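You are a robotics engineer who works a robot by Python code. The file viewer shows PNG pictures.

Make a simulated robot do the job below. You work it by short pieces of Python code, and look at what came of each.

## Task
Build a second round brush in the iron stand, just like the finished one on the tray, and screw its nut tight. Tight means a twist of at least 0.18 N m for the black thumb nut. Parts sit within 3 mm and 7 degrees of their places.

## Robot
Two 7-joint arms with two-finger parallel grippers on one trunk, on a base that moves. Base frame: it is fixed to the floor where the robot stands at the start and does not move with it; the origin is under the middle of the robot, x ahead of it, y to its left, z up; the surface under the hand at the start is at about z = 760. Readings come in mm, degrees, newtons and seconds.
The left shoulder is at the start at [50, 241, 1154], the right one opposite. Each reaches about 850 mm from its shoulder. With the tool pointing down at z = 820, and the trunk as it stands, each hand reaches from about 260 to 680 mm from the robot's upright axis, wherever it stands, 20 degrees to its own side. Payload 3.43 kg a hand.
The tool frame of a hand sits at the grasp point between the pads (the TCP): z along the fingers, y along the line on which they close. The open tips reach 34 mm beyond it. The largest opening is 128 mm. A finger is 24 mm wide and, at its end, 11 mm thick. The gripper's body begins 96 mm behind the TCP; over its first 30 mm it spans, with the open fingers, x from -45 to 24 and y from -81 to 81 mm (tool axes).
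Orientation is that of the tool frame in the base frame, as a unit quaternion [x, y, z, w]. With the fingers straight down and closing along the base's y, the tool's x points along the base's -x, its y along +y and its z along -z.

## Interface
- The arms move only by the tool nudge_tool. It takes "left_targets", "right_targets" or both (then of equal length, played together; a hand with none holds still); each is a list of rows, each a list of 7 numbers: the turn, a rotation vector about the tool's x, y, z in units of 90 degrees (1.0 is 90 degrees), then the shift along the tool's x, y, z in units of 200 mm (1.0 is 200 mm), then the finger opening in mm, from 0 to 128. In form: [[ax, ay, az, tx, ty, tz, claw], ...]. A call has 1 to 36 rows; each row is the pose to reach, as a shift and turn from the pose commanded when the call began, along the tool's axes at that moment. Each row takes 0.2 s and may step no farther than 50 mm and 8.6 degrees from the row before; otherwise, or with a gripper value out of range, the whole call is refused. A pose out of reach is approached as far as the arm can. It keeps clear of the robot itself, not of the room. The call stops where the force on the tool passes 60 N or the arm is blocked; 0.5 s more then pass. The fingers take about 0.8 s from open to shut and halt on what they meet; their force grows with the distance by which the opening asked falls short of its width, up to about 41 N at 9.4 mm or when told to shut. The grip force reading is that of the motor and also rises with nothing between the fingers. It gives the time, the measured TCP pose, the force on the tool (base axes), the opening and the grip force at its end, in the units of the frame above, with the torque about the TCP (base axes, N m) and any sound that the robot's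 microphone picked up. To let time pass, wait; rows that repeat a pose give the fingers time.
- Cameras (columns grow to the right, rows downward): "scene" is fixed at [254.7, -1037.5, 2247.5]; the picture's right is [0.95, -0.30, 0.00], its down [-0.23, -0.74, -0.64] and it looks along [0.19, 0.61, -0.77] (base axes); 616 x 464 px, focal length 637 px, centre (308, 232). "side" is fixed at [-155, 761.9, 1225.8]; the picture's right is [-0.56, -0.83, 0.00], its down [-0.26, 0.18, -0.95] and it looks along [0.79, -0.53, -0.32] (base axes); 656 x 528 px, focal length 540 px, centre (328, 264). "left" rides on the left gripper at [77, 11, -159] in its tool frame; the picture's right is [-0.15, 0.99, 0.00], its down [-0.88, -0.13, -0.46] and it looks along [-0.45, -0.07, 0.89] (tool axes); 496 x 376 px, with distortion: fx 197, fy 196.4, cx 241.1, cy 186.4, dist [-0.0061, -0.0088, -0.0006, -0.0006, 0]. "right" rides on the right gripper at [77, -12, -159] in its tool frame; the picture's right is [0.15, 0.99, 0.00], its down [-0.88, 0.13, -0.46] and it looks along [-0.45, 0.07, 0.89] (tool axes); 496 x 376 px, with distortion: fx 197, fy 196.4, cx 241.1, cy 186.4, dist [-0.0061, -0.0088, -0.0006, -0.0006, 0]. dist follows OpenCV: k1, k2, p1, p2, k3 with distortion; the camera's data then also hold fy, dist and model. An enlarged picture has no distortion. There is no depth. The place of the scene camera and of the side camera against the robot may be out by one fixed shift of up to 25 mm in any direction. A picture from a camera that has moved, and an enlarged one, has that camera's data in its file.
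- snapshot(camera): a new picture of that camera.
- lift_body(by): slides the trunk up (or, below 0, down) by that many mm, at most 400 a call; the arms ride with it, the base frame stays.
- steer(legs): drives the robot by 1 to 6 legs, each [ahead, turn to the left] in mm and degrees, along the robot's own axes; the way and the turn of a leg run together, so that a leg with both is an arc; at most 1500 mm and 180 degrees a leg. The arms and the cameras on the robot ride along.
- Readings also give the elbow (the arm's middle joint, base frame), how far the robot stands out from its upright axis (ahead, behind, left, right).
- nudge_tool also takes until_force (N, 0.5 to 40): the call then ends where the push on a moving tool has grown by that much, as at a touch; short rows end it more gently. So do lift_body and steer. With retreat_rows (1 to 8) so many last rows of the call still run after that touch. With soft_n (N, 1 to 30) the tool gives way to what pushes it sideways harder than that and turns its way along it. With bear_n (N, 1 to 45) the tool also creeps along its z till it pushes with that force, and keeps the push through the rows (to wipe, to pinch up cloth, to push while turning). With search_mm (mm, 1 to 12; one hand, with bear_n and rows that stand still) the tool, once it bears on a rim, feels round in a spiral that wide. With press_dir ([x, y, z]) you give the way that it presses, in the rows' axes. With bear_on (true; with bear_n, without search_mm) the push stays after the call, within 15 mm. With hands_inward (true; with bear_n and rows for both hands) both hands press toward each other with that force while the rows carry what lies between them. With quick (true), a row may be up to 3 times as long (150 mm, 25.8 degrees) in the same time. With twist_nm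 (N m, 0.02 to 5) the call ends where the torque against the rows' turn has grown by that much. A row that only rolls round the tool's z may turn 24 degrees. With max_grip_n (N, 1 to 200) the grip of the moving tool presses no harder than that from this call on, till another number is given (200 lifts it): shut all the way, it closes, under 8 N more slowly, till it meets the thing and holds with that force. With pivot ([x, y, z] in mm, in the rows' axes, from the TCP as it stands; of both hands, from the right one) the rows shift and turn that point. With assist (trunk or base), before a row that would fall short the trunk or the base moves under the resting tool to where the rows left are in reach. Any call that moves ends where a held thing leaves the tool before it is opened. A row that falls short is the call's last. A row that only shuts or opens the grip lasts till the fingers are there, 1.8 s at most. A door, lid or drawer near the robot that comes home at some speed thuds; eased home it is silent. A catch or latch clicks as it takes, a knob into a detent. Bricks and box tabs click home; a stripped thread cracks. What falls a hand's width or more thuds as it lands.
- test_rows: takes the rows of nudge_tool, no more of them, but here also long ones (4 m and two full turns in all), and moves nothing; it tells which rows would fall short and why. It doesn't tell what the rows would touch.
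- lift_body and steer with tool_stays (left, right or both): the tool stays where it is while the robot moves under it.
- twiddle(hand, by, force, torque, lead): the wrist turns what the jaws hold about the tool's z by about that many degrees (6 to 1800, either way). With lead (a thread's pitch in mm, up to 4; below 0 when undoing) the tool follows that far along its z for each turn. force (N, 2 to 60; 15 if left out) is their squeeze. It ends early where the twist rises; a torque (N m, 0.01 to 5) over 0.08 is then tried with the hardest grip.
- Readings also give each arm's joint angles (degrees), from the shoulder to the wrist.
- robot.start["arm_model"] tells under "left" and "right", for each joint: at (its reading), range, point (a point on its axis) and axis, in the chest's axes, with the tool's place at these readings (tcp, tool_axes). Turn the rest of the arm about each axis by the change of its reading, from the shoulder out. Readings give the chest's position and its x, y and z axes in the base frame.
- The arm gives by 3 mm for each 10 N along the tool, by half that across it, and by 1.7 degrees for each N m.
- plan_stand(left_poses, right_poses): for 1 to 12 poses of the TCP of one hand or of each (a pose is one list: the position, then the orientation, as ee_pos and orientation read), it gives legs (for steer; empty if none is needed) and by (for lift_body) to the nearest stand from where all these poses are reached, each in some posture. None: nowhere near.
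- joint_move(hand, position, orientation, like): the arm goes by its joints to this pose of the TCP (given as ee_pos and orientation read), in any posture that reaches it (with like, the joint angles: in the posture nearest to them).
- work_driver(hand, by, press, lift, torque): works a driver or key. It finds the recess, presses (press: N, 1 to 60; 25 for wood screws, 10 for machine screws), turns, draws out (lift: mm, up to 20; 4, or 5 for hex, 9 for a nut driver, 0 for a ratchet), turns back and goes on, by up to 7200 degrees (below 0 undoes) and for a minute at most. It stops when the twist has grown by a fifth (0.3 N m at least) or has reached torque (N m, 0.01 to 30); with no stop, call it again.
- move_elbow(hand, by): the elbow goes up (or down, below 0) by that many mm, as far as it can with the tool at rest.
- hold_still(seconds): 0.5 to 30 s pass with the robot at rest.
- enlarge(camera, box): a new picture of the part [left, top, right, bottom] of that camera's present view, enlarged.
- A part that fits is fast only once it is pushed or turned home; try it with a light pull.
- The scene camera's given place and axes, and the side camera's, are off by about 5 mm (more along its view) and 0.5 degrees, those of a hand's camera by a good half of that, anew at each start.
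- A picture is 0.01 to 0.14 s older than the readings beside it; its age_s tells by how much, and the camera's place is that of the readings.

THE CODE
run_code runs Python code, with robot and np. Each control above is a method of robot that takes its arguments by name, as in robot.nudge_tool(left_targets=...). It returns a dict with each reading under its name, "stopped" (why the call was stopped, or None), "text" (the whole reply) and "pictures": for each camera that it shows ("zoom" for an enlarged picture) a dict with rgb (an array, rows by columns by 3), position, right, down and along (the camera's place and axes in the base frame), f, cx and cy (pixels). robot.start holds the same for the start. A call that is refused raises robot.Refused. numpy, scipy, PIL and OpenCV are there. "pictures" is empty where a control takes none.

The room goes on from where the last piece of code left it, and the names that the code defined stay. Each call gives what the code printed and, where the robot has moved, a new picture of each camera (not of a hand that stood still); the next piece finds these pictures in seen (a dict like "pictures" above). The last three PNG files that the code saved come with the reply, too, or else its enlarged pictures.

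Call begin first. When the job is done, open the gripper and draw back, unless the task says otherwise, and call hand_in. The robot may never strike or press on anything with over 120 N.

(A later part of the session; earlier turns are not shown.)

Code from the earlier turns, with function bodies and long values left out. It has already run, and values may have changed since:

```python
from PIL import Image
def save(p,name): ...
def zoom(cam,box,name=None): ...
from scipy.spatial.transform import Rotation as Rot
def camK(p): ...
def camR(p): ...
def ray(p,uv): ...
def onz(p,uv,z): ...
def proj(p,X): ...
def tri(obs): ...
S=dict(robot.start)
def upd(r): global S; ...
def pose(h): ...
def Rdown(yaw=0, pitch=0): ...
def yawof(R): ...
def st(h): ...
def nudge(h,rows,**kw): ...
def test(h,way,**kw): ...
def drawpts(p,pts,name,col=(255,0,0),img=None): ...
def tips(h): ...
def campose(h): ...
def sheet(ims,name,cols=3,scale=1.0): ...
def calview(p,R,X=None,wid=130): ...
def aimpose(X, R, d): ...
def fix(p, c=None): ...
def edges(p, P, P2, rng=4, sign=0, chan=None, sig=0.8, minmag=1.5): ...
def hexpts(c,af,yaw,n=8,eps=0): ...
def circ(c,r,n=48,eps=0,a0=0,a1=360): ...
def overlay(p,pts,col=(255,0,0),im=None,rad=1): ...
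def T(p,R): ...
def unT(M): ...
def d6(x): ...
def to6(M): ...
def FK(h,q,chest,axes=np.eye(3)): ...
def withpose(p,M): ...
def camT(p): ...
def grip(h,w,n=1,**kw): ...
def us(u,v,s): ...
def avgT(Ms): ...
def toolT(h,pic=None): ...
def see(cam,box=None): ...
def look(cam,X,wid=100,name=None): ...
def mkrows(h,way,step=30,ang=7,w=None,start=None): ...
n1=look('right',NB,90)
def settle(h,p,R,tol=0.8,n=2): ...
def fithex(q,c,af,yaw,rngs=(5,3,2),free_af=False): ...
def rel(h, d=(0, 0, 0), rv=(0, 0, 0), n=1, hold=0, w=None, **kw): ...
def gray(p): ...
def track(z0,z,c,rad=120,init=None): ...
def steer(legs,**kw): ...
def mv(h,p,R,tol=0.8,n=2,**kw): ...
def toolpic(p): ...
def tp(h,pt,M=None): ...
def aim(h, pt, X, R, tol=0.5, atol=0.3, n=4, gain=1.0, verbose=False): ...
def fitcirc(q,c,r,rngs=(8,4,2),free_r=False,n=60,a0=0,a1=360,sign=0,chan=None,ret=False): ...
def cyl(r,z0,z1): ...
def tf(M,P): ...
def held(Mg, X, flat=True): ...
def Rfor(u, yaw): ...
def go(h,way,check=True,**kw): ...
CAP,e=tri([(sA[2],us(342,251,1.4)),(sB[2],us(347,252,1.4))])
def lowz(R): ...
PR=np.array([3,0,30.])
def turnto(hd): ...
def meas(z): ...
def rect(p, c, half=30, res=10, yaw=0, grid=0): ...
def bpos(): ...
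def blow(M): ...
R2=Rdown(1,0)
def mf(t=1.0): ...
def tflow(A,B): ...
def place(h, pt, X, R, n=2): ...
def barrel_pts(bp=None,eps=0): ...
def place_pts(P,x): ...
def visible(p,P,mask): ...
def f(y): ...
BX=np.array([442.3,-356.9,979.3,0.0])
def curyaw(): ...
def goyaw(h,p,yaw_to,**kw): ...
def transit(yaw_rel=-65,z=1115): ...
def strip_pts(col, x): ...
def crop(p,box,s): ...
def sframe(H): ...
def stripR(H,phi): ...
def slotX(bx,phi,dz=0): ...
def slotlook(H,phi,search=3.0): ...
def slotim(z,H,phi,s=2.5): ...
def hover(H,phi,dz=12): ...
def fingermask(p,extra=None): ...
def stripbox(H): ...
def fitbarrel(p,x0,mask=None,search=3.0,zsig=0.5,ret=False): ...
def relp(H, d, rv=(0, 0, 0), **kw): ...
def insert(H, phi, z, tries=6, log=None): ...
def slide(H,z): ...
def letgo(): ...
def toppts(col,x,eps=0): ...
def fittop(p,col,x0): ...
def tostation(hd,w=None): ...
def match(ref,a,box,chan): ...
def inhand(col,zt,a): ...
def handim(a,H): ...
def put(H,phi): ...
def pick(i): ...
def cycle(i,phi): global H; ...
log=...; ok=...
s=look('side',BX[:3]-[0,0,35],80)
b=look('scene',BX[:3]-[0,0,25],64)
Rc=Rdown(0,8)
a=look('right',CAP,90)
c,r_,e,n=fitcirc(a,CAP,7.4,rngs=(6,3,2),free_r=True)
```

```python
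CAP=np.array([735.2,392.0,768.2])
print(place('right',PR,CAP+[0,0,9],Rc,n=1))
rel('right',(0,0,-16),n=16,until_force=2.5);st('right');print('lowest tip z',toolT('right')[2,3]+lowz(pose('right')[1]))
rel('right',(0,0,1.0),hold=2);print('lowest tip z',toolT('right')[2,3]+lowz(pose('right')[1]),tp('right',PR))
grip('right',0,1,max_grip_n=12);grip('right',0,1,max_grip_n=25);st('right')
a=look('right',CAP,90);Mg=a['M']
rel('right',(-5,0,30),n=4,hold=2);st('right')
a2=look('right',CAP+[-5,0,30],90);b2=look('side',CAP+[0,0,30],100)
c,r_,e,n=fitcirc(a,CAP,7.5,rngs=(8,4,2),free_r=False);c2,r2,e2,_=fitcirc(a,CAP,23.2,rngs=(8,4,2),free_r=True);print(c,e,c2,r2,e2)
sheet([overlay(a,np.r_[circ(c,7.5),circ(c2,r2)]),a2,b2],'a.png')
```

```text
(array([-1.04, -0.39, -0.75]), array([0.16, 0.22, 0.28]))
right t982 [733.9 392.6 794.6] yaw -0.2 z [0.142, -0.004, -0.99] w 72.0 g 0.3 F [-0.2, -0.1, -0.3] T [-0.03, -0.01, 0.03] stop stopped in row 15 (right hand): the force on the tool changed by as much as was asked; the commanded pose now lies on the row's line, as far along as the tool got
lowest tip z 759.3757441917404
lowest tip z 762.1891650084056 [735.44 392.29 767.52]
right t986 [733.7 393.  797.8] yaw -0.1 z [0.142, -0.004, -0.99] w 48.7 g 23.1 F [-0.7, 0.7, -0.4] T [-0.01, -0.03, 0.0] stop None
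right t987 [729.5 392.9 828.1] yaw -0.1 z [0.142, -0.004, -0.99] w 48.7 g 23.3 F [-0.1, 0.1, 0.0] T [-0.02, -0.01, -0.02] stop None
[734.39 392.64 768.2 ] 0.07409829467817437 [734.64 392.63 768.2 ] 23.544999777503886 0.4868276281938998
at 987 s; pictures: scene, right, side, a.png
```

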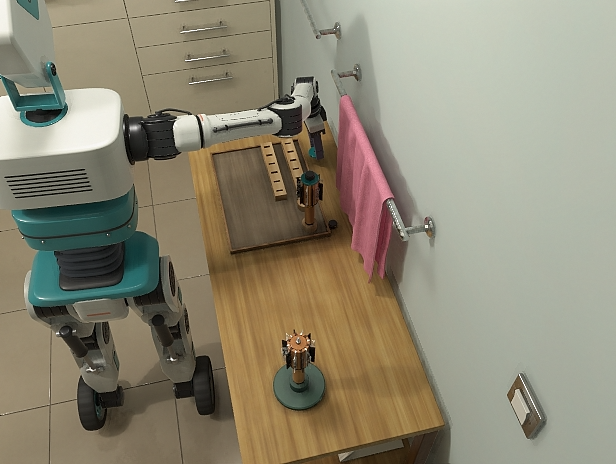

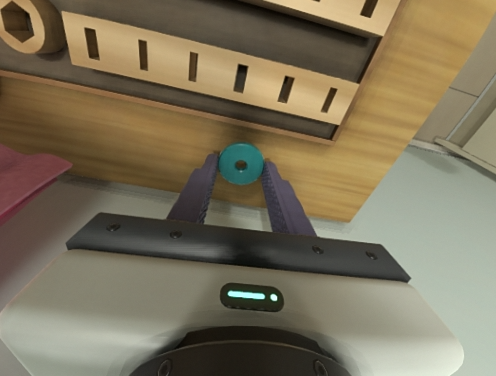

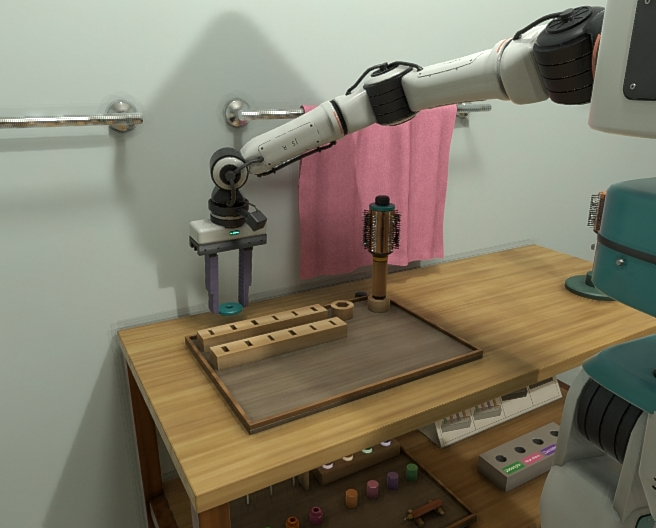

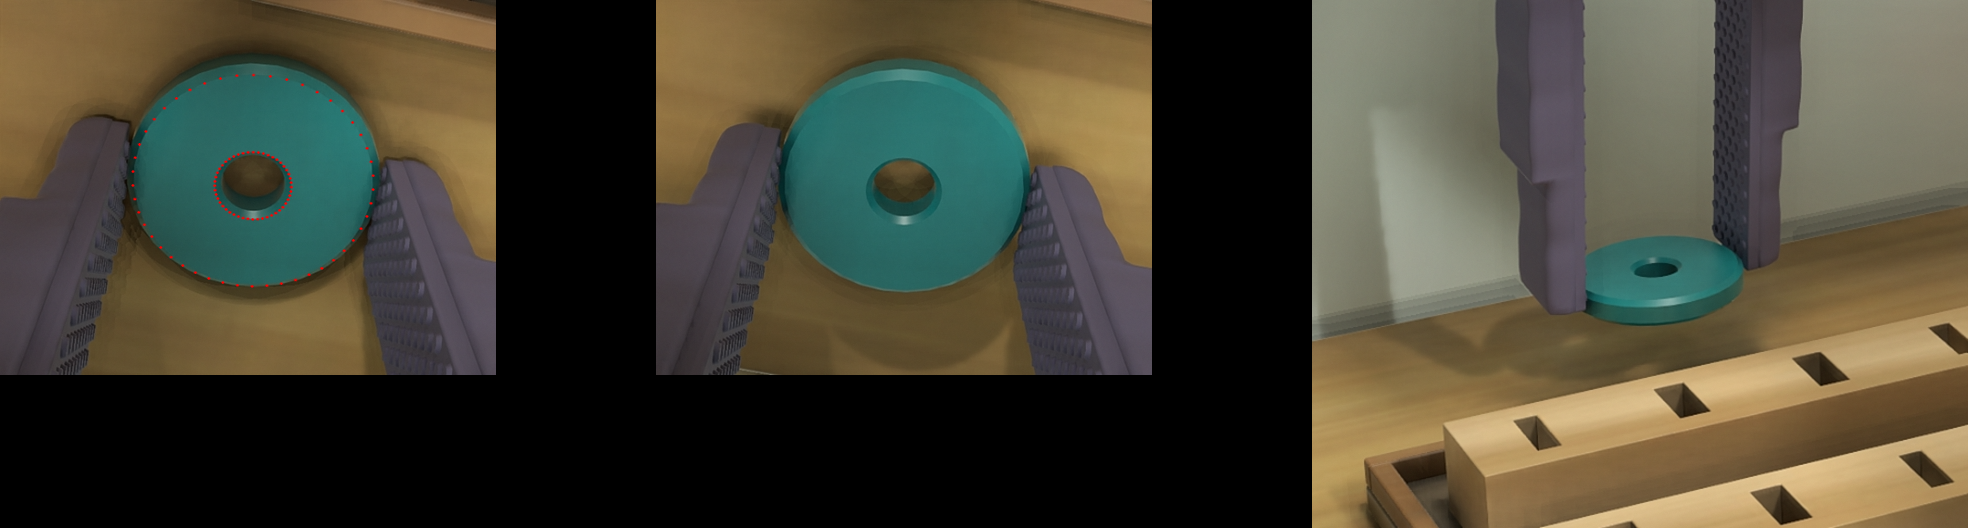

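```python
FP,UP=held(Mg,[c[0],c[1],760]);print(FP,UP)
go('right',[([690,395,865],Rc),([640,400,930],Rc),(transit(z=1085)[0],Rdown(0,8))],step=18);turnto(10);st('right')
Rh=Rfor(UP,-70);TIP=np.array([BX[0],BX[1],1000.8])
go('right',[(TIP+[0,0,45]-Rh.apply(FP),Rh)],step=18,hold=3);st('right')
a=look('right',TIP+[0,0,15],84);b=look('scene',TIP+[0,0,10],70)
c,r_,e,n=fitcirc(toolpic(a),FP+8.2*UP,7.5);print(c,FP+8.2*UP)
sheet([overlay(a,np.r_[[TIP,TIP-[0,0,13]],circ(tp('right',FP+8.2*UP,a['M']),7.5),place_pts(barrel_pts()[0],BX)],rad=1),b],'a.png',scale=1.3)
```

```text
[ 4.71  0.   38.06] [-0.14  0.   -0.99]
base [11.5, 107.4, 9.5] None [486.0, 280.0, 558.0, 590.0]
right t995 [ 493.7 -213.2 1085.1] yaw -71.6 z [0.045, -0.131, -0.99] w 48.7 g 23.2 F [-0.1, 0.5, -0.9] T [0.02, 0.03, -0.04] stop None
right t998 [ 444.8 -357.6 1085.4] yaw -70.2 z [0.05, -0.133, -0.99] w 48.7 g 22.9 F [0.5, -0.5, -0.8] T [0.02, 0.02, -0.01] stop None
[ 3.37  0.09 29.95] [ 3.55  0.   29.95]
at 999 s; pictures: scene, right, left, side, a.png
```

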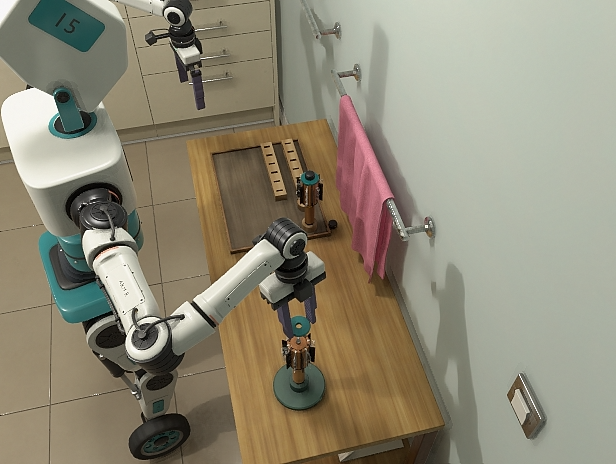

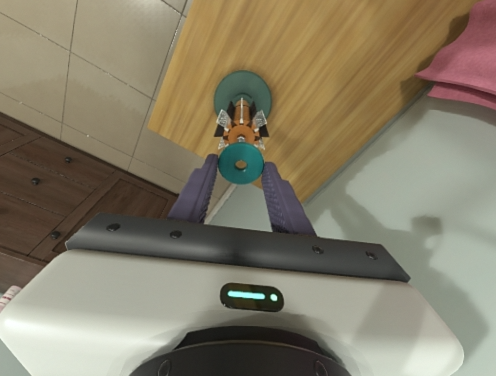

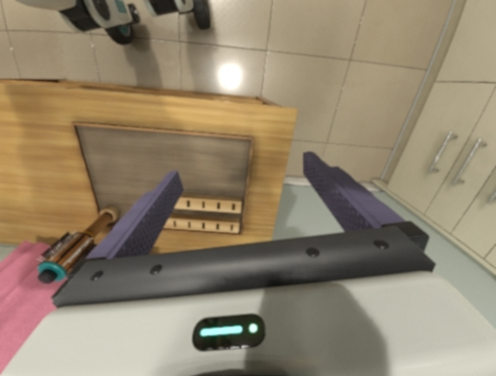

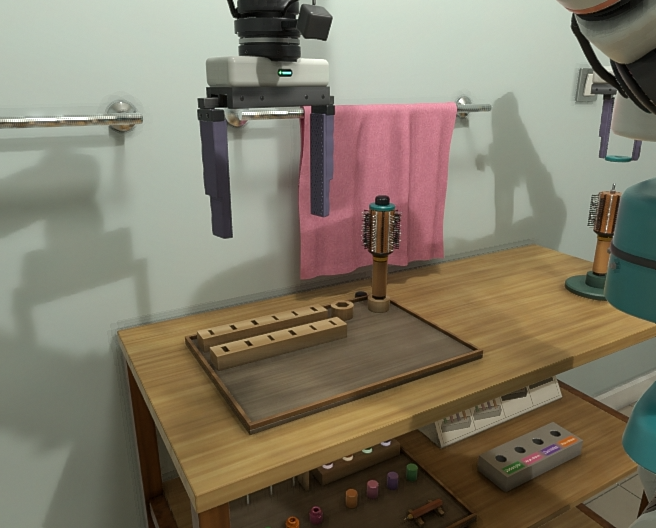

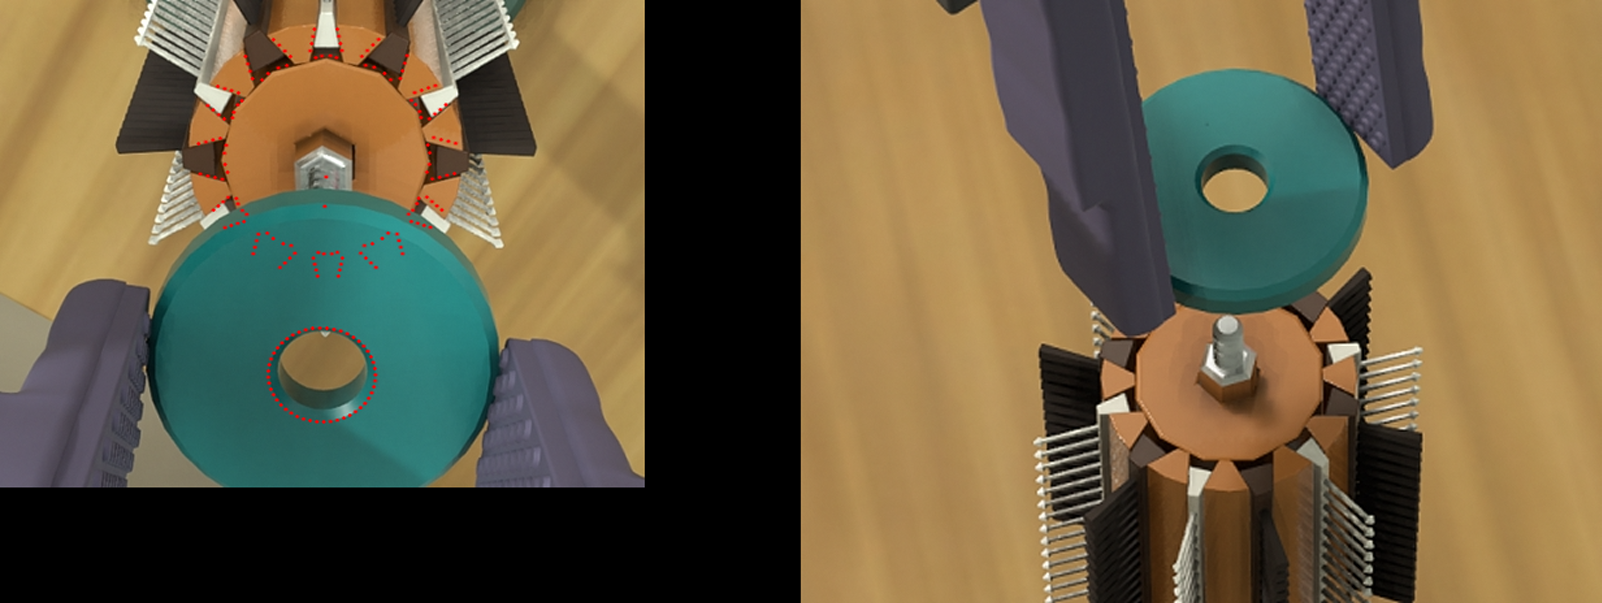

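```python
X=onz(a,us(324,176,1.3),987.5);print(X)
print(place('right',FP,[X[0],X[1],1004],Rh,n=2))
rel('right',(0,0,-13),n=8,until_force=2.5,hold=2);st('right');print(tp('right',FP))
a=look('right',TIP,70)
Image.fromarray(overlay(a,np.r_[[TIP],circ(tp('right',FP+8.2*UP,a['M']),7.5),circ([*tp('right',FP,a['M'])[:2],1000.8],2)])).resize((992,752)).save('a.png')
```

```text
[ 443.08 -357.62  987.5 ]
(array([-0.6 , -0.5 ,  0.23]), array([ 0.07, -0.1 ,  0.15]))
right t1004 [ 443.8 -355.7 1028. ] yaw -70.2 z [0.047, -0.135, -0.99] w 48.7 g 23.1 F [-0.1, -0.4, -0.3] T [0.02, 0.01, 0.0] stop None
[ 443.7  -356.89  989.96]
at 1004 s; pictures: scene, right, side, a.png
```

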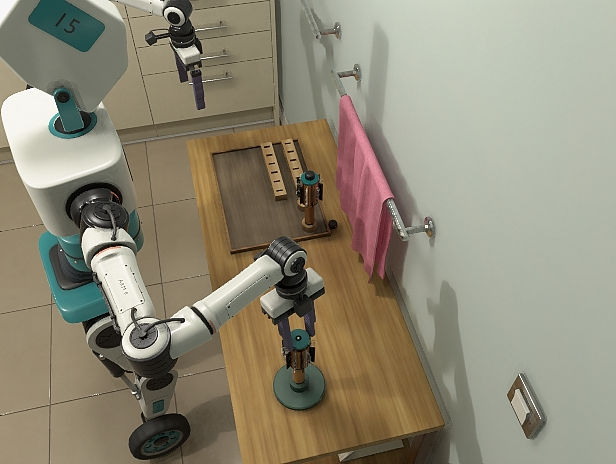

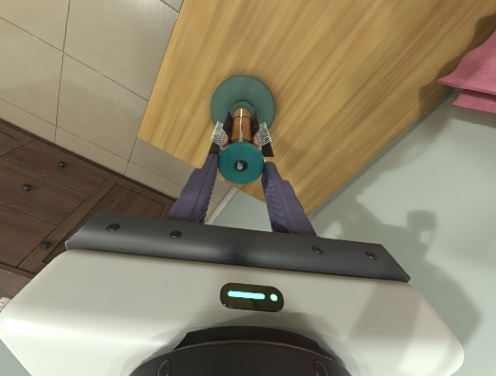

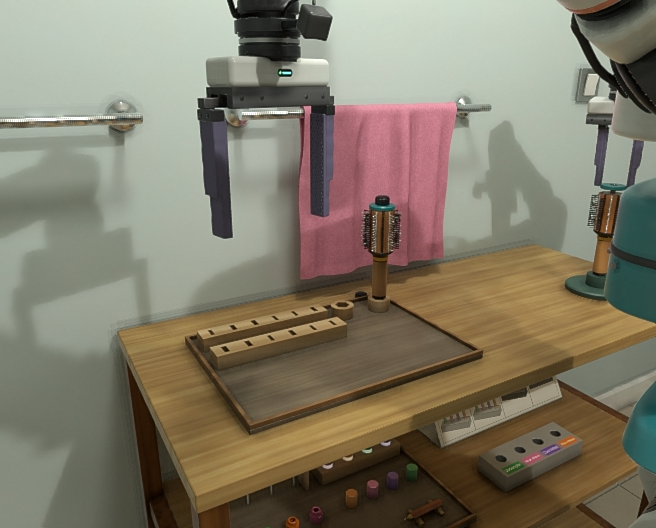

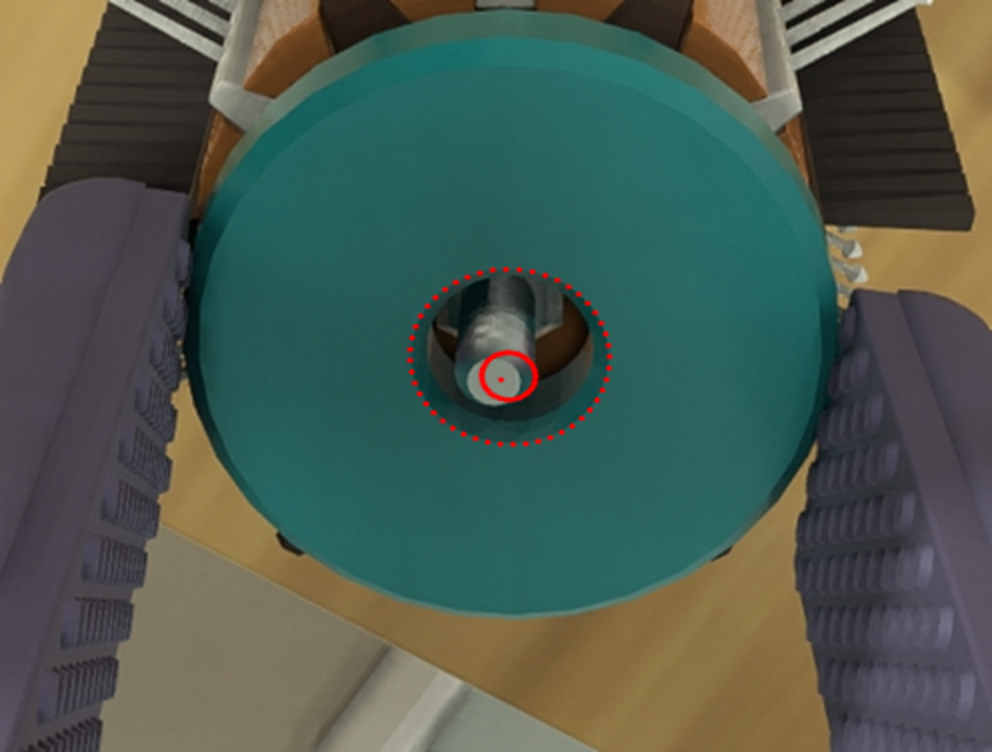

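```python
d=onz(a,us(494,381,2),1000.8)-tp('right',FP,a['M']);print(d)
rel('right',(d[0]*0.7,d[1]*0.7,0),hold=1)
rel('right',(0,0,-15),n=15,until_force=2.8);st('right');print(tp('right',FP))
a=look('right',TIP-[0,0,10],80);s=look('side',BX[:3]+[0,0,5],70)
sheet([a,s],'a.png')
```

```text
[-0.68 -0.98 10.83]
right t1008 [ 443.6 -356.1 1019.2] yaw -70.2 z [0.047, -0.135, -0.99] w 48.7 g 22.9 F [0.2, -0.7, -0.2] T [0.03, -0.01, -0.02] stop stopped in row 14 (right hand): the force on the tool changed by as much as was asked; the commanded pose now lies on the row's line, as far along as the tool got
[ 443.12 -357.42  981.12]
at 1008 s; pictures: scene, right, side, a.png
```

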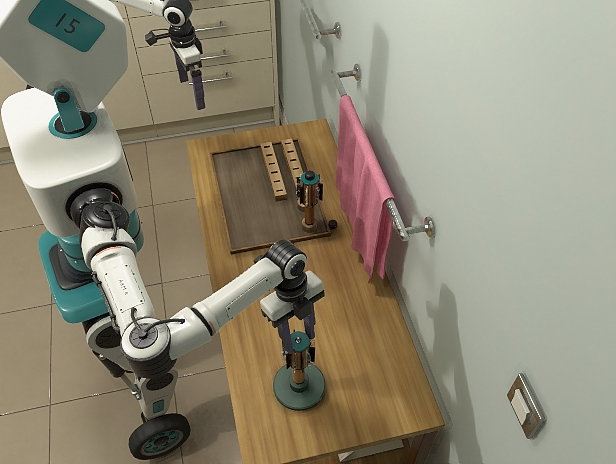

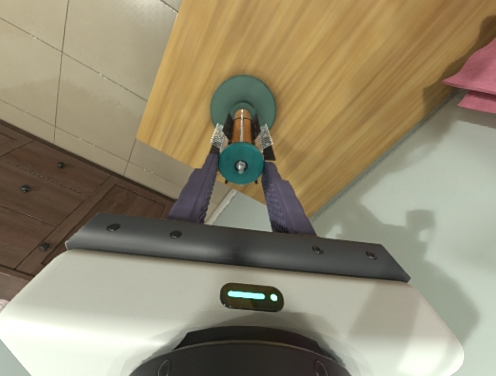

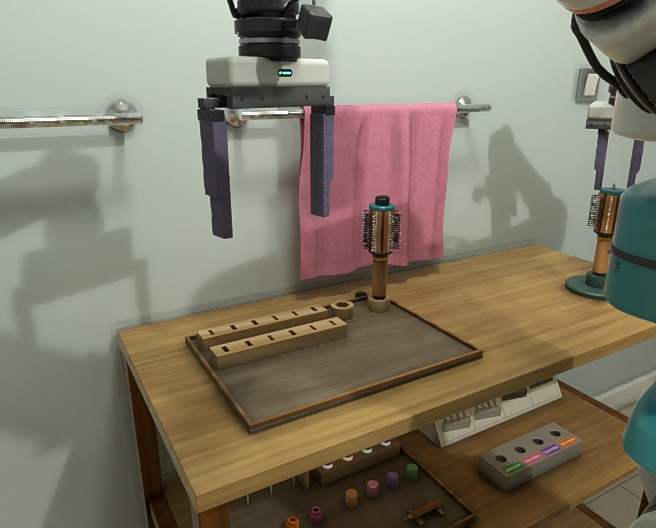

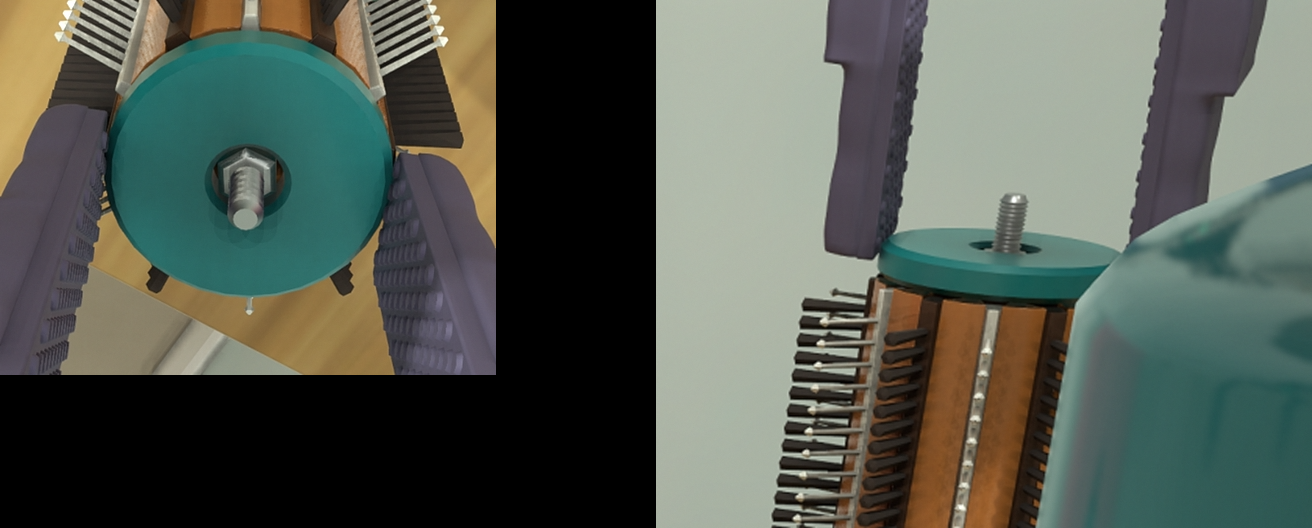

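```python
grip('right',54,1,max_grip_n=200);grip('right',66,1);rel('right',(0,0,60),n=4,until_force=4)
s=look('side',BX[:3]+[0,0,5],70)
NB=np.array([690,108,775.])
go('right',[([500,-200,1060],Rdown(-40,8)),([560,-100,950],Rdown(10,25))],w=100)
R1=Rdown(55,35);go('right',[(NB-R1.apply([0,0,170])+[10,-20,0],R1)],hold=3);st('right');print(S['right_joint angles'])
n2=look('right',NB,84);f2=see('right')
R2=Rdown(70,20);go('right',[([650,-30,900],R2)],hold=3);st('right');print(S['right_joint angles'])
n3=look('right',NB,84);f3=see('right')
sheet([n2,n3],'a.png',scale=1.5);save(s,'b.png')
```

```text
Traceback (most recent call last):
  File "code93", line 6, in <module>
    R1=Rdown(55,35);go('right',[(NB-R1.apply([0,0,170])+[10,-20,0],R1)],hold=3);st('right');print(S['right_joint angles'])
                    ~~^^^^^^^^^^^^^^^^^^^^^^^^^^^^^^^^^^^^^^^^^^^^^^^^^^^^^^^^^
  File "code37", line 8, in go
    if 'every row is in reach' not in t: raise RuntimeError(t)
                                         ^^^^^^^^^^^^^^^^^^^^^
RuntimeError: right hand would fall short: row 1 (row 1: joint 7 at its end (1 is at the shoulder); short by 31.0 mm and 10.0 degrees; another posture of the arm reaches the last pose; with assist the robot looks for a place from which the rows are in reach)
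at 1016 s; pictures: scene, right, side, 1061_zoom.png
```

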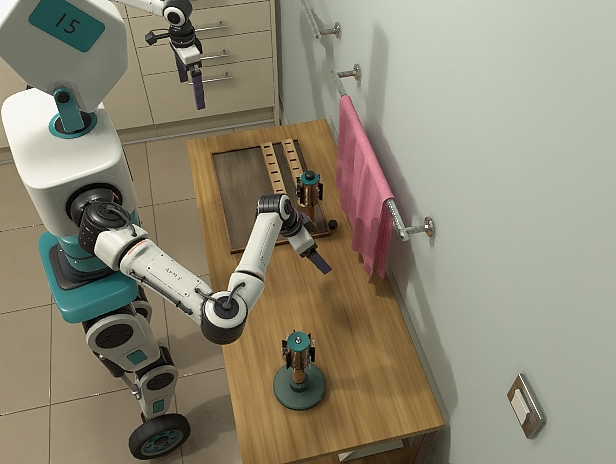

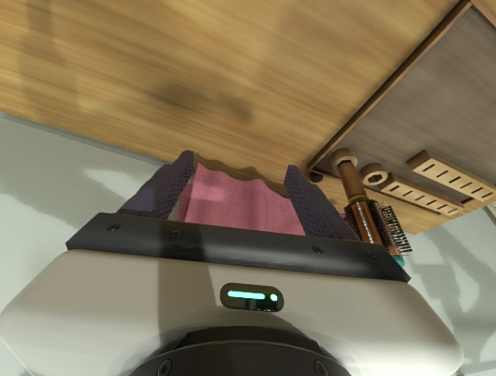

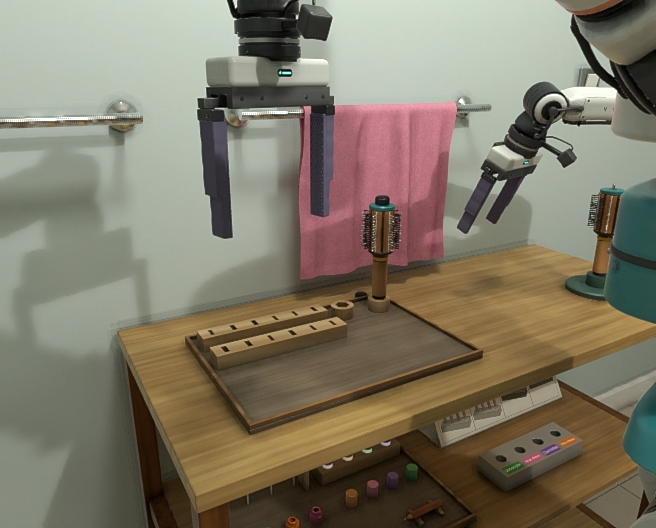

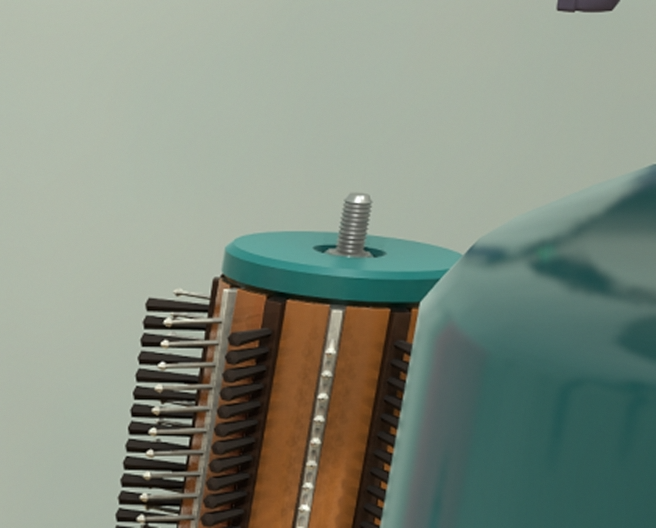

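```python
print(S['right_joint angles'],S['right_elbow'])
go('right',[([630,-50,900],Rdown(20,25))],w=128,hold=3);st('right');print(S['right_joint angles'],S['right_elbow'])
n2=look('right',NB,84);f2=see('right')
go('right',[([650,-70,900],Rdown(-20,0))],hold=3);st('right');print(S['right_joint angles'])
n3=look('right',NB,84);f3=see('right')
sheet([n2,n3],'a.png',scale=1.5)
```

```text
[63.6, 62.3, -70.9, 113.9, -121.8, 74.9, -128.6] [291.1, -364.2, 1166.0]
right t1018 [627.7 -52.7 901.7] yaw 20.3 z [0.402, 0.149, -0.904] w 127.9 g 0.0 F [-0.3, 0.0, -0.3] T [-0.01, 0.02, -0.03] stop None
[63.0, 49.1, -73.4, 93.5, -121.7, 65.5, -145.1] [330.7, -309.4, 1137.6]
right t1020 [652.5 -67.8 898.7] yaw -20.0 z [0.002, -0.0, -1.0] w 127.9 g 0.1 F [-0.6, 0.8, -0.1] T [0.0, 0.02, -0.01] stop None
[71.4, 29.2, -70.9, 54.6, -108.7, 88.4, -127.5]
at 1020 s; pictures: scene, right, side, a.png
```

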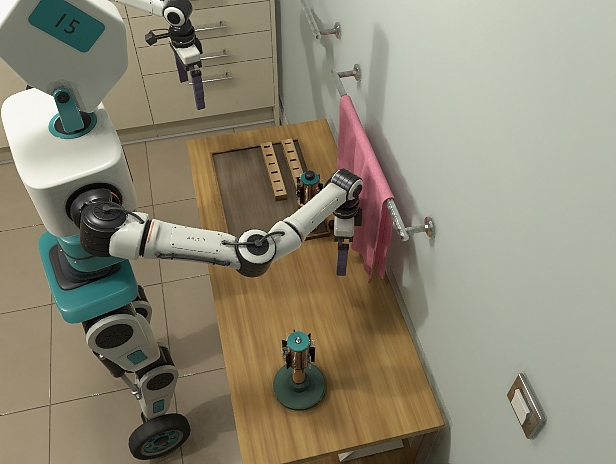

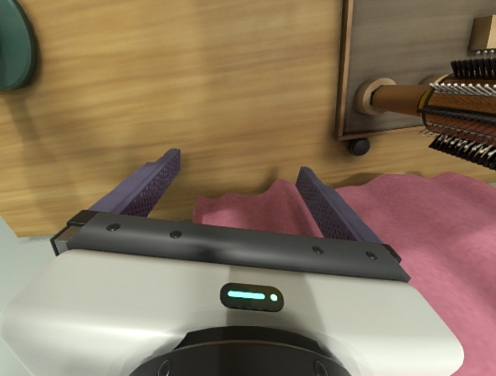

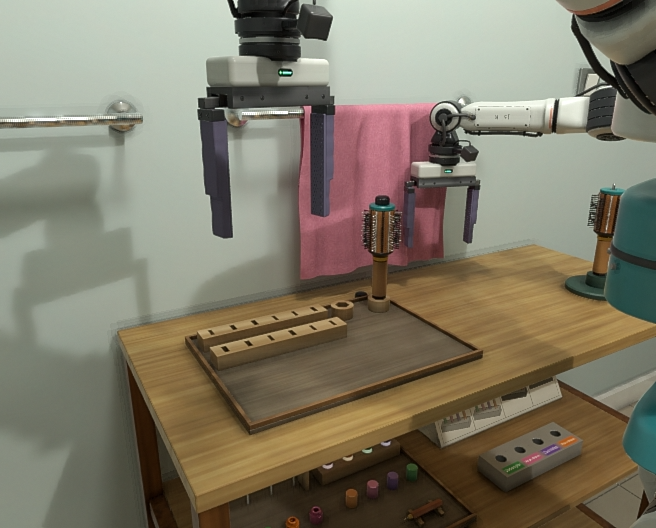

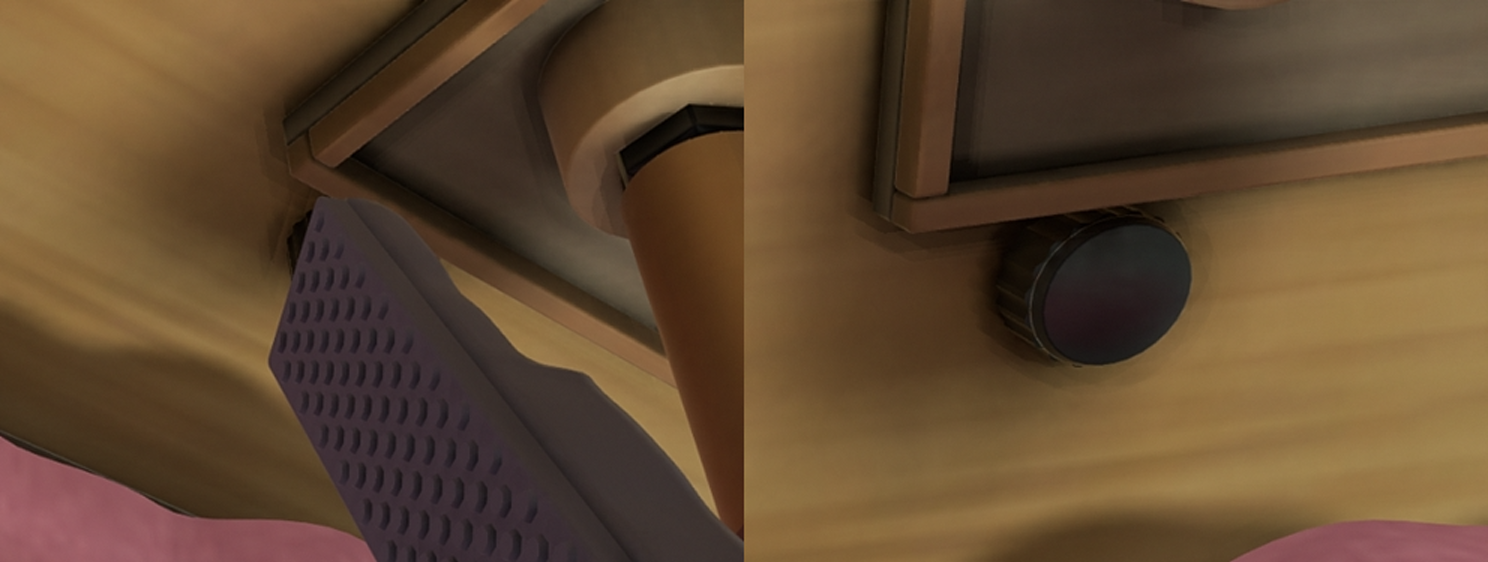

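```python
NT,e=tri([(n3,us(373,293,1.5)),(n1,us(346,254,1.4))]);print('nut top',NT,e)
TC,e=tri([(n3,us(163,232,1.5)),(n2,us(291,175,1.5)),(n1,us(236,179,1.4))]);print('tray corner',TC,e)
print('rim outer',onz(n3,us(744,143,1.5),TC[2]),'rim inner',onz(n3,us(744,113,1.5),TC[2]),'foot',tri([(n3,us(130,205,1.5)),(n2,us(283,140,1.5))]))
c,r_,e,n=fitcirc(n3,NT-[0,0,1.5],11.5,rngs=(6,3,2),free_r=True);print(c,r_,e,n)
print('nut base edge',onz(n3,us(997-744,290,1.5),760),onz(n3,us(1085-744,366,1.5),772))
print('hem',[onz(f3,uv,795).round(0).tolist() for uv in[(205,197),(250,192),(285,180),(330,187),(385,175),(440,175),(490,174)]])
print('model holder',onz(f3,(375,97),789))
im=overlay(n3,np.r_[circ(c,r_),circ([c[0],c[1],760],12.5)]);Image.fromarray(im).resize((992,752)).save('a.png')
```

```text
nut top [691.43 108.68 775.52] [0.02, 0.02]
tray corner [673.63  74.05 775.4 ] [0.8, 0.44, 0.98]
rim outer [677.87 167.12 775.4 ] rim inner [672.76 166.33 775.4 ] foot (array([668.31,  67.99, 773.71]), [0.56, 0.56])
[692.55 109.57 774.02] 12.289548296360572 0.22877807335225087 60
nut base edge [692.71  95.95 760.  ] [705.43 105.98 772.  ]
hem [[715.0, -140.0, 795.0], [721.0, -68.0, 795.0], [712.0, -13.0, 795.0], [738.0, 54.0, 795.0], [734.0, 136.0, 795.0], [752.0, 219.0, 795.0], [767.0, 301.0, 795.0]]
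model holder [620.71 114.21 789.  ]
at 1020 s; pictures: a.png
```

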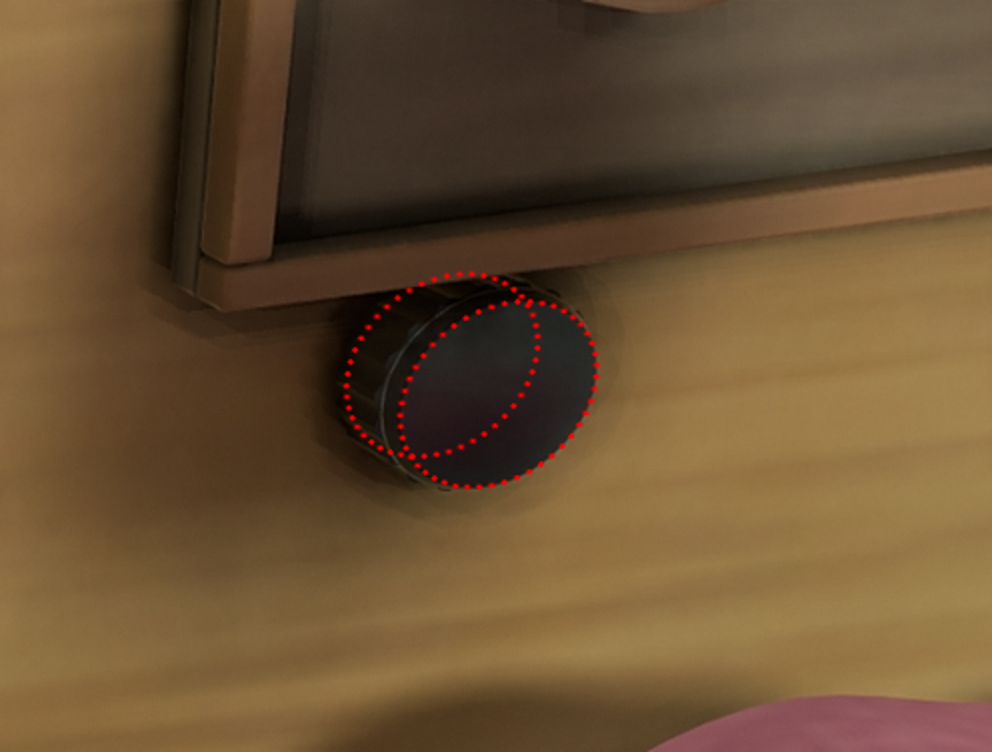

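```python
def boxpts(x,y,z,d=8):
    g=[np.linspace(a,b,max(2,int((b-a)/d)+1)) for a,b in(x,y,z)];P=np.array(np.meshgrid(*g)).reshape(3,-1).T
    return P[(np.isin(P[:,0],x)|np.isin(P[:,1],y)|np.isin(P[:,2],z))]
BODY=np.r_[boxpts((-45,24),(-81,81),(-126,-96)),boxpts((-45,26),(-75,75),(-168,-126),12),np.concatenate([circ([0,0,z],46,16) for z in range(-280,-165,20)]),boxpts((40,108),(-42,18),(-215,-145),15)]
def fingers(w):
    return np.concatenate([np.r_[boxpts((-12,12),tuple(sorted((s*w/2,s*(w/2+11)))),(0,34),6),boxpts((-12,12),tuple(sorted((s*w/2,s*(w/2+18)))),(-96,0),12)] for s in(-1,1)])
NC=np.array([692,108.5,760.])
def dcyl(P,c,r,z0,z1):
    a=np.hypot(P[:,0]-c[0],P[:,1]-c[1])-r;b=np.maximum(z0-P[:,2],P[:,2]-z1)
    return np.hypot(np.maximum(a,0),np.maximum(b,0))+np.minimum(np.maximum(a,b),0)
def clear(M,w):
    Bd=tf(M,BODY);F=tf(M,fingers(w));A=np.r_[Bd,F]
    model=min(dcyl(A,(621.5,118),r,z0,z1).min() for r,z0,z1 in[(21,766,790),(15,790,880),(38,880,975),(26,975,982),(14,982,995)])
    tw=np.maximum(722+0.06*A[:,1]-A[:,0],785-A[:,2]).min()
    rim=np.maximum(np.maximum(A[:,0]-(673.6+0.056*(A[:,1]-74)),72-A[:,1]),A[:,2]-776).min()
    return dict(model=model,towel=tw,table=Bd[:,2].min()-760,tips=F[:,2].min()-760,rim=rim,nut=dcyl(F,NC,13.5,760,776).min())
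res=[]
for w in(0,128):
  F0=fingers(w);hookF=F0 if w==0 else None
  for az in range(180,290,10):          # where the hand's body lies, seen from the tip
    for lean in range(0,70,5):
      for roll in range(0,360,15):
        zax=-np.array([np.sin(np.radians(lean))*np.cos(np.radians(az)),np.sin(np.radians(lean))*np.sin(np.radians(az)),np.cos(np.radians(lean))])
        if lean==0 and az>180: continue
        R=Rot.from_rotvec(np.cross([0,0,-1],zax)/max(np.sin(np.radians(lean)),1e-9)*np.radians(lean))*Rdown(roll)
        for s in((0,) if w==0 else(-1,1)):
            Fh=R.apply(F0 if w==0 else F0[F0[:,1]*s>0]);tipc=R.apply([0,s*69.5,34])
            p=np.array([693-tipc[0],0,764-Fh[:,2].min()]);Q=Fh+p;Q=Q[Q[:,2]<778];dx=np.abs(Q[:,0]-NC[0]);Q=Q[dx<13.4];
            if len(Q)==0: continue
            p[1]=(NC[1]+np.sqrt(13.5**2-(Q[:,0]-NC[0])**2)-Q[:,1]).max()+4
            c=clear(T(p,R),w)
            if c['tips']>3 and c['rim']>1.5 and c['table']>10: res.append((min(c['model'],c['towel']+6),w,az,lean,roll,s,p,R,c))
res.sort(key=lambda r:-r[0])
for r_ in res[:14]+[r for r in res if r[1]==128][:4]: print(round(r_[0],1),r_[1:6],r_[6],{k:round(float(v),1) for k,v in r_[8].items()})
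```

```text
19.0 (128, 270, 65, 255, 1) [625.87 135.47 806.47] {'model': 21.4, 'towel': 13.0, 'table': 28.6, 'tips': 4.0, 'rim': 6.5, 'nut': 2.5}
14.4 (128, 270, 60, 255, 1) [625.87 135.23 807.85] {'model': 14.4, 'towel': 13.3, 'table': 40.1, 'tips': 4.0, 'rim': 6.7, 'nut': 3.5}
8.8 (128, 270, 55, 255, 1) [625.87 132.26 808.9 ] {'model': 8.8, 'towel': 13.5, 'table': 51.2, 'tips': 4.0, 'rim': 7.1, 'nut': 3.6}
3.7 (128, 270, 60, 75, -1) [625.87 135.23 807.85] {'model': 3.7, 'towel': 8.5, 'table': 20.6, 'tips': 4.0, 'rim': 6.7, 'nut': 3.5}
2.9 (0, 240, 55, 285, 0) [679.07 118.5  796.82] {'model': 2.9, 'towel': -1.1, 'table': 18.9, 'tips': 4.0, 'rim': 1.9, 'nut': 2.5}
2.6 (128, 260, 65, 240, 1) [625.08 154.88 811.84] {'model': 2.6, 'towel': 26.3, 'table': 29.0, 'tips': 4.0, 'rim': 2.5, 'nut': 4.0}
1.8 (128, 280, 50, 270, 1) [628.77 116.05 804.88] {'model': 9.5, 'towel': -4.2, 'table': 61.9, 'tips': 4.0, 'rim': 6.5, 'nut': 2.6}
1.3 (128, 280, 50, 90, -1) [628.77 116.05 804.88] {'model': 8.4, 'towel': -4.7, 'table': 51.0, 'tips': 4.0, 'rim': 6.5, 'nut': 2.6}
0.5 (128, 280, 45, 270, 1) [628.29 116.75 805.61] {'model': 0.5, 'towel': -1.2, 'table': 72.2, 'tips': 4.0, 'rim': 5.1, 'nut': 3.1}
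0.5 (128, 270, 50, 255, 1) [625.87 135.12 809.6 ] {'model': 0.5, 'towel': 14.1, 'table': 62.0, 'tips': 4.0, 'rim': 7.1, 'nut': 4.1}
0.3 (128, 260, 60, 240, 1) [625.63 149.53 812.98] {'model': 0.3, 'towel': 25.5, 'table': 40.4, 'tips': 4.0, 'rim': 3.0, 'nut': 2.9}
0.2 (128, 270, 65, 240, 1) [632.81 146.4  821.77] {'model': 0.2, 'towel': 8.5, 'table': 30.3, 'tips': 4.0, 'rim': 3.9, 'nut': 3.7}
-0.9 (128, 280, 55, 270, 1) [629.23 117.18 803.85] {'model': 19.5, 'towel': -6.9, 'table': 51.1, 'tips': 4.0, 'rim': 7.8, 'nut': 4.1}
-1.0 (128, 280, 45, 90, -1) [628.29 116.75 805.61] {'model': -1.0, 'towel': -1.4, 'table': 67.8, 'tips': 4.0, 'rim': 5.1, 'nut': 3.1}
19.0 (128, 270, 65, 255, 1) [625.87 135.47 806.47] {'model': 21.4, 'towel': 13.0, 'table': 28.6, 'tips': 4.0, 'rim': 6.5, 'nut': 2.5}
14.4 (128, 270, 60, 255, 1) [625.87 135.23 807.85] {'model': 14.4, 'towel': 13.3, 'table': 40.1, 'tips': 4.0, 'rim': 6.7, 'nut': 3.5}
8.8 (128, 270, 55, 255, 1) [625.87 132.26 808.9 ] {'model': 8.8, 'towel': 13.5, 'table': 51.2, 'tips': 4.0, 'rim': 7.1, 'nut': 3.6}
3.7 (128, 270, 60, 75, -1) [625.87 135.23 807.85] {'model': 3.7, 'towel': 8.5, 'table': 20.6, 'tips': 4.0, 'rim': 6.7, 'nut': 3.5}
at 1020 s; pictures: none, as the robot has not moved
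```

```python
import inspect
print(st('right'))
print([ (np.round(r[0],1),)+tuple(r[1:6])+(np.round(r[6],1),) for r in res[:10]])
a=robot.snapshot(camera='scene'); b=robot.snapshot(camera='side'); c=robot.snapshot(camera='right')
from PIL import Image
Image.fromarray(a['pictures']['scene']['rgb']).save('s1.png')
Image.fromarray(b['pictures']['side']['rgb']).save('s2.png')
Image.fromarray(c['pictures']['right']['rgb']).save('s3.png')
```

```text
right t1020 [652.5 -67.8 898.7] yaw -20.0 z [0.002, -0.0, -1.0] w 127.9 g 0.1 F [-0.6, 0.8, -0.1] T [0.0, 0.02, -0.01] stop None
None
[(np.float64(19.0), 128, 270, 65, 255, 1, array([625.9, 135.5, 806.5])), (np.float64(14.4), 128, 270, 60, 255, 1, array([625.9, 135.2, 807.8])), (np.float64(8.8), 128, 270, 55, 255, 1, array([625.9, 132.3, 808.9])), (np.float64(3.7), 128, 270, 60, 75, -1, array([625.9, 135.2, 807.8])), (np.float64(2.9), 0, 240, 55, 285, 0, array([679.1, 118.5, 796.8])), (np.float64(2.6), 128, 260, 65, 240, 1, array([625.1, 154.9, 811.8])), (np.float64(1.8), 128, 280, 50, 270, 1, array([628.8, 116.1, 804.9])), (np.float64(1.3), 128, 280, 50, 90, -1, array([628.8, 116.1, 804.9])), (np.float64(0.5), 128, 280, 45, 270, 1, array([628.3, 116.7, 805.6])), (np.float64(0.5), 128, 270, 50, 255, 1, array([625.9, 135.1, 809.6]))]
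at 1020 s; pictures: s1.png, s2.png, s3.png
```

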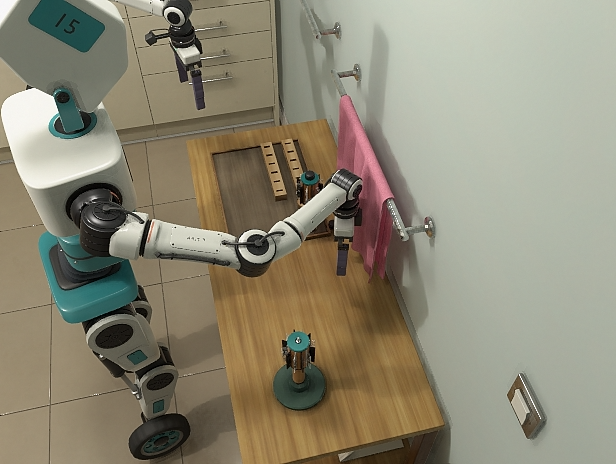

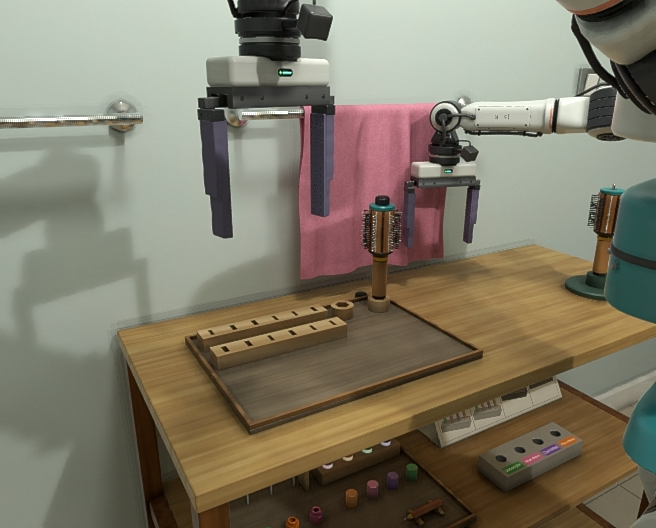

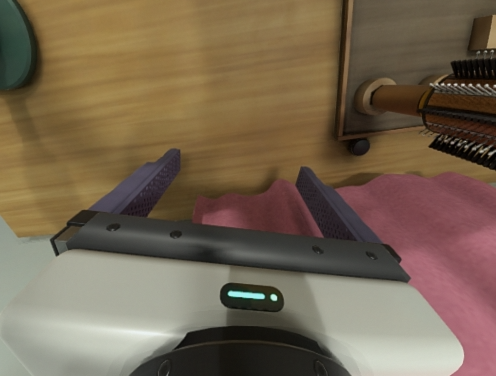

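```python
sc,w_,az_,ln_,ro_,s_,pH,RH,cH=res[0]
print(cH, RH.as_matrix().round(2))
print(BODY.min(0),BODY.max(0),len(BODY))
print({k:S[k] for k in S if 'elbow' in k or 'chest' in k})
import json
print(json.dumps(robot.start['arm_model']['right'])[:1800])
def Rlean(az,lean,roll):
    d=np.array([np.cos(np.radians(az)),np.sin(np.radians(az)),0]);ax=np.cross([0,0,1],d)
    return Rot.from_rotvec(ax*np.radians(lean))*Rdown(roll)
print((Rlean(270,65,255)*RH.inv()).magnitude())
way=[(np.array([570,-68,915.]),Rdown(-20)),(np.array([570,-40,915.]),Rdown(-105)),(np.array([590,-10,880.]),RH),(pH+[0,-120,30],RH),(pH+[0,0,25],RH),(pH,RH),(pH+[0,-110,0],RH)]
print(test('right',way))
print(T(pH,RH) if callable(T) else None)
```

```text
{'model': np.float64(21.44753315631195), 'towel': np.float64(13.013066845148956), 'table': np.float64(28.643894494067467), 'tips': np.float64(4.0), 'rim': np.float64(6.479884712536432), 'nut': np.float64(2.4806063110069374)} [[ 0.26  0.97  0.  ]
 [ 0.41 -0.11  0.91]
 [ 0.88 -0.23 -0.42]]
[ -46.  -81. -280.] [108.  81. -96.] 908
{'left_elbow': [112.7, 611.9, 1374.9], 'right_elbow': [387.7, -211.8, 1149.2], 'chest position': [13.6, 105.8, 1232.1], 'chest axes': [[0.9866, 0.163, -0.0001], [-0.163, 0.9866, 0.0], [0.0001, 0.0, 1.0]]}
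{"at": [101.41, 28.41, -72.24, 110.33, -71.75, 107.65, -93.57], "range": [[-66.0, 170.0], [-23.0, 147.0], [-147.0, 147.0], [2.0, 144.0], [-164.0, 164.0], [-115.0, 115.0], [-172.0, 172.0]], "point": [[50.0, -176.7, 0.0], [50.0, -241.1, 0.0], [130.2, -285.4, 16.2], [324.9, -371.9, 61.7], [349.6, -283.7, 96.8], [361.9, -89.8, 158.9], [361.9, -89.7, 103.9]], "axis": [[0.0, -1.0, 0.0], [0.1978, 0.0, -0.9802], [0.8622, -0.4758, 0.174], [-0.3306, -0.2682, 0.9048], [0.0604, 0.9508, 0.3039], [-0.998, 0.0634, 0.0003], [-0.0002, 0.0007, -1.0]], "slides": [false, false, false, false, false, false, false], "tcp": [361.9, -89.6, -77.1], "tool_axes": [[-1.0, 0.0011, 0.0002], [0.0011, 1.0, 0.0007], [-0.0002, 0.0007, -1.0]]}
0.0
right hand would fall short: row 6, 7 (row 6: joint 4 at its end (1 is at the shoulder); short by 9.0 mm and 0.0 degrees; the last pose is in reach with the trunk moved by -150.0 mm; with assist the robot looks for a place from which the rows are in reach)
[[  0.26   0.97   0.   625.87]
 [  0.41  -0.11   0.91 135.47]
 [  0.88  -0.23  -0.42 806.47]
 [  0.     0.     0.     1.  ]]
at 1020 s; pictures: scene, side
```

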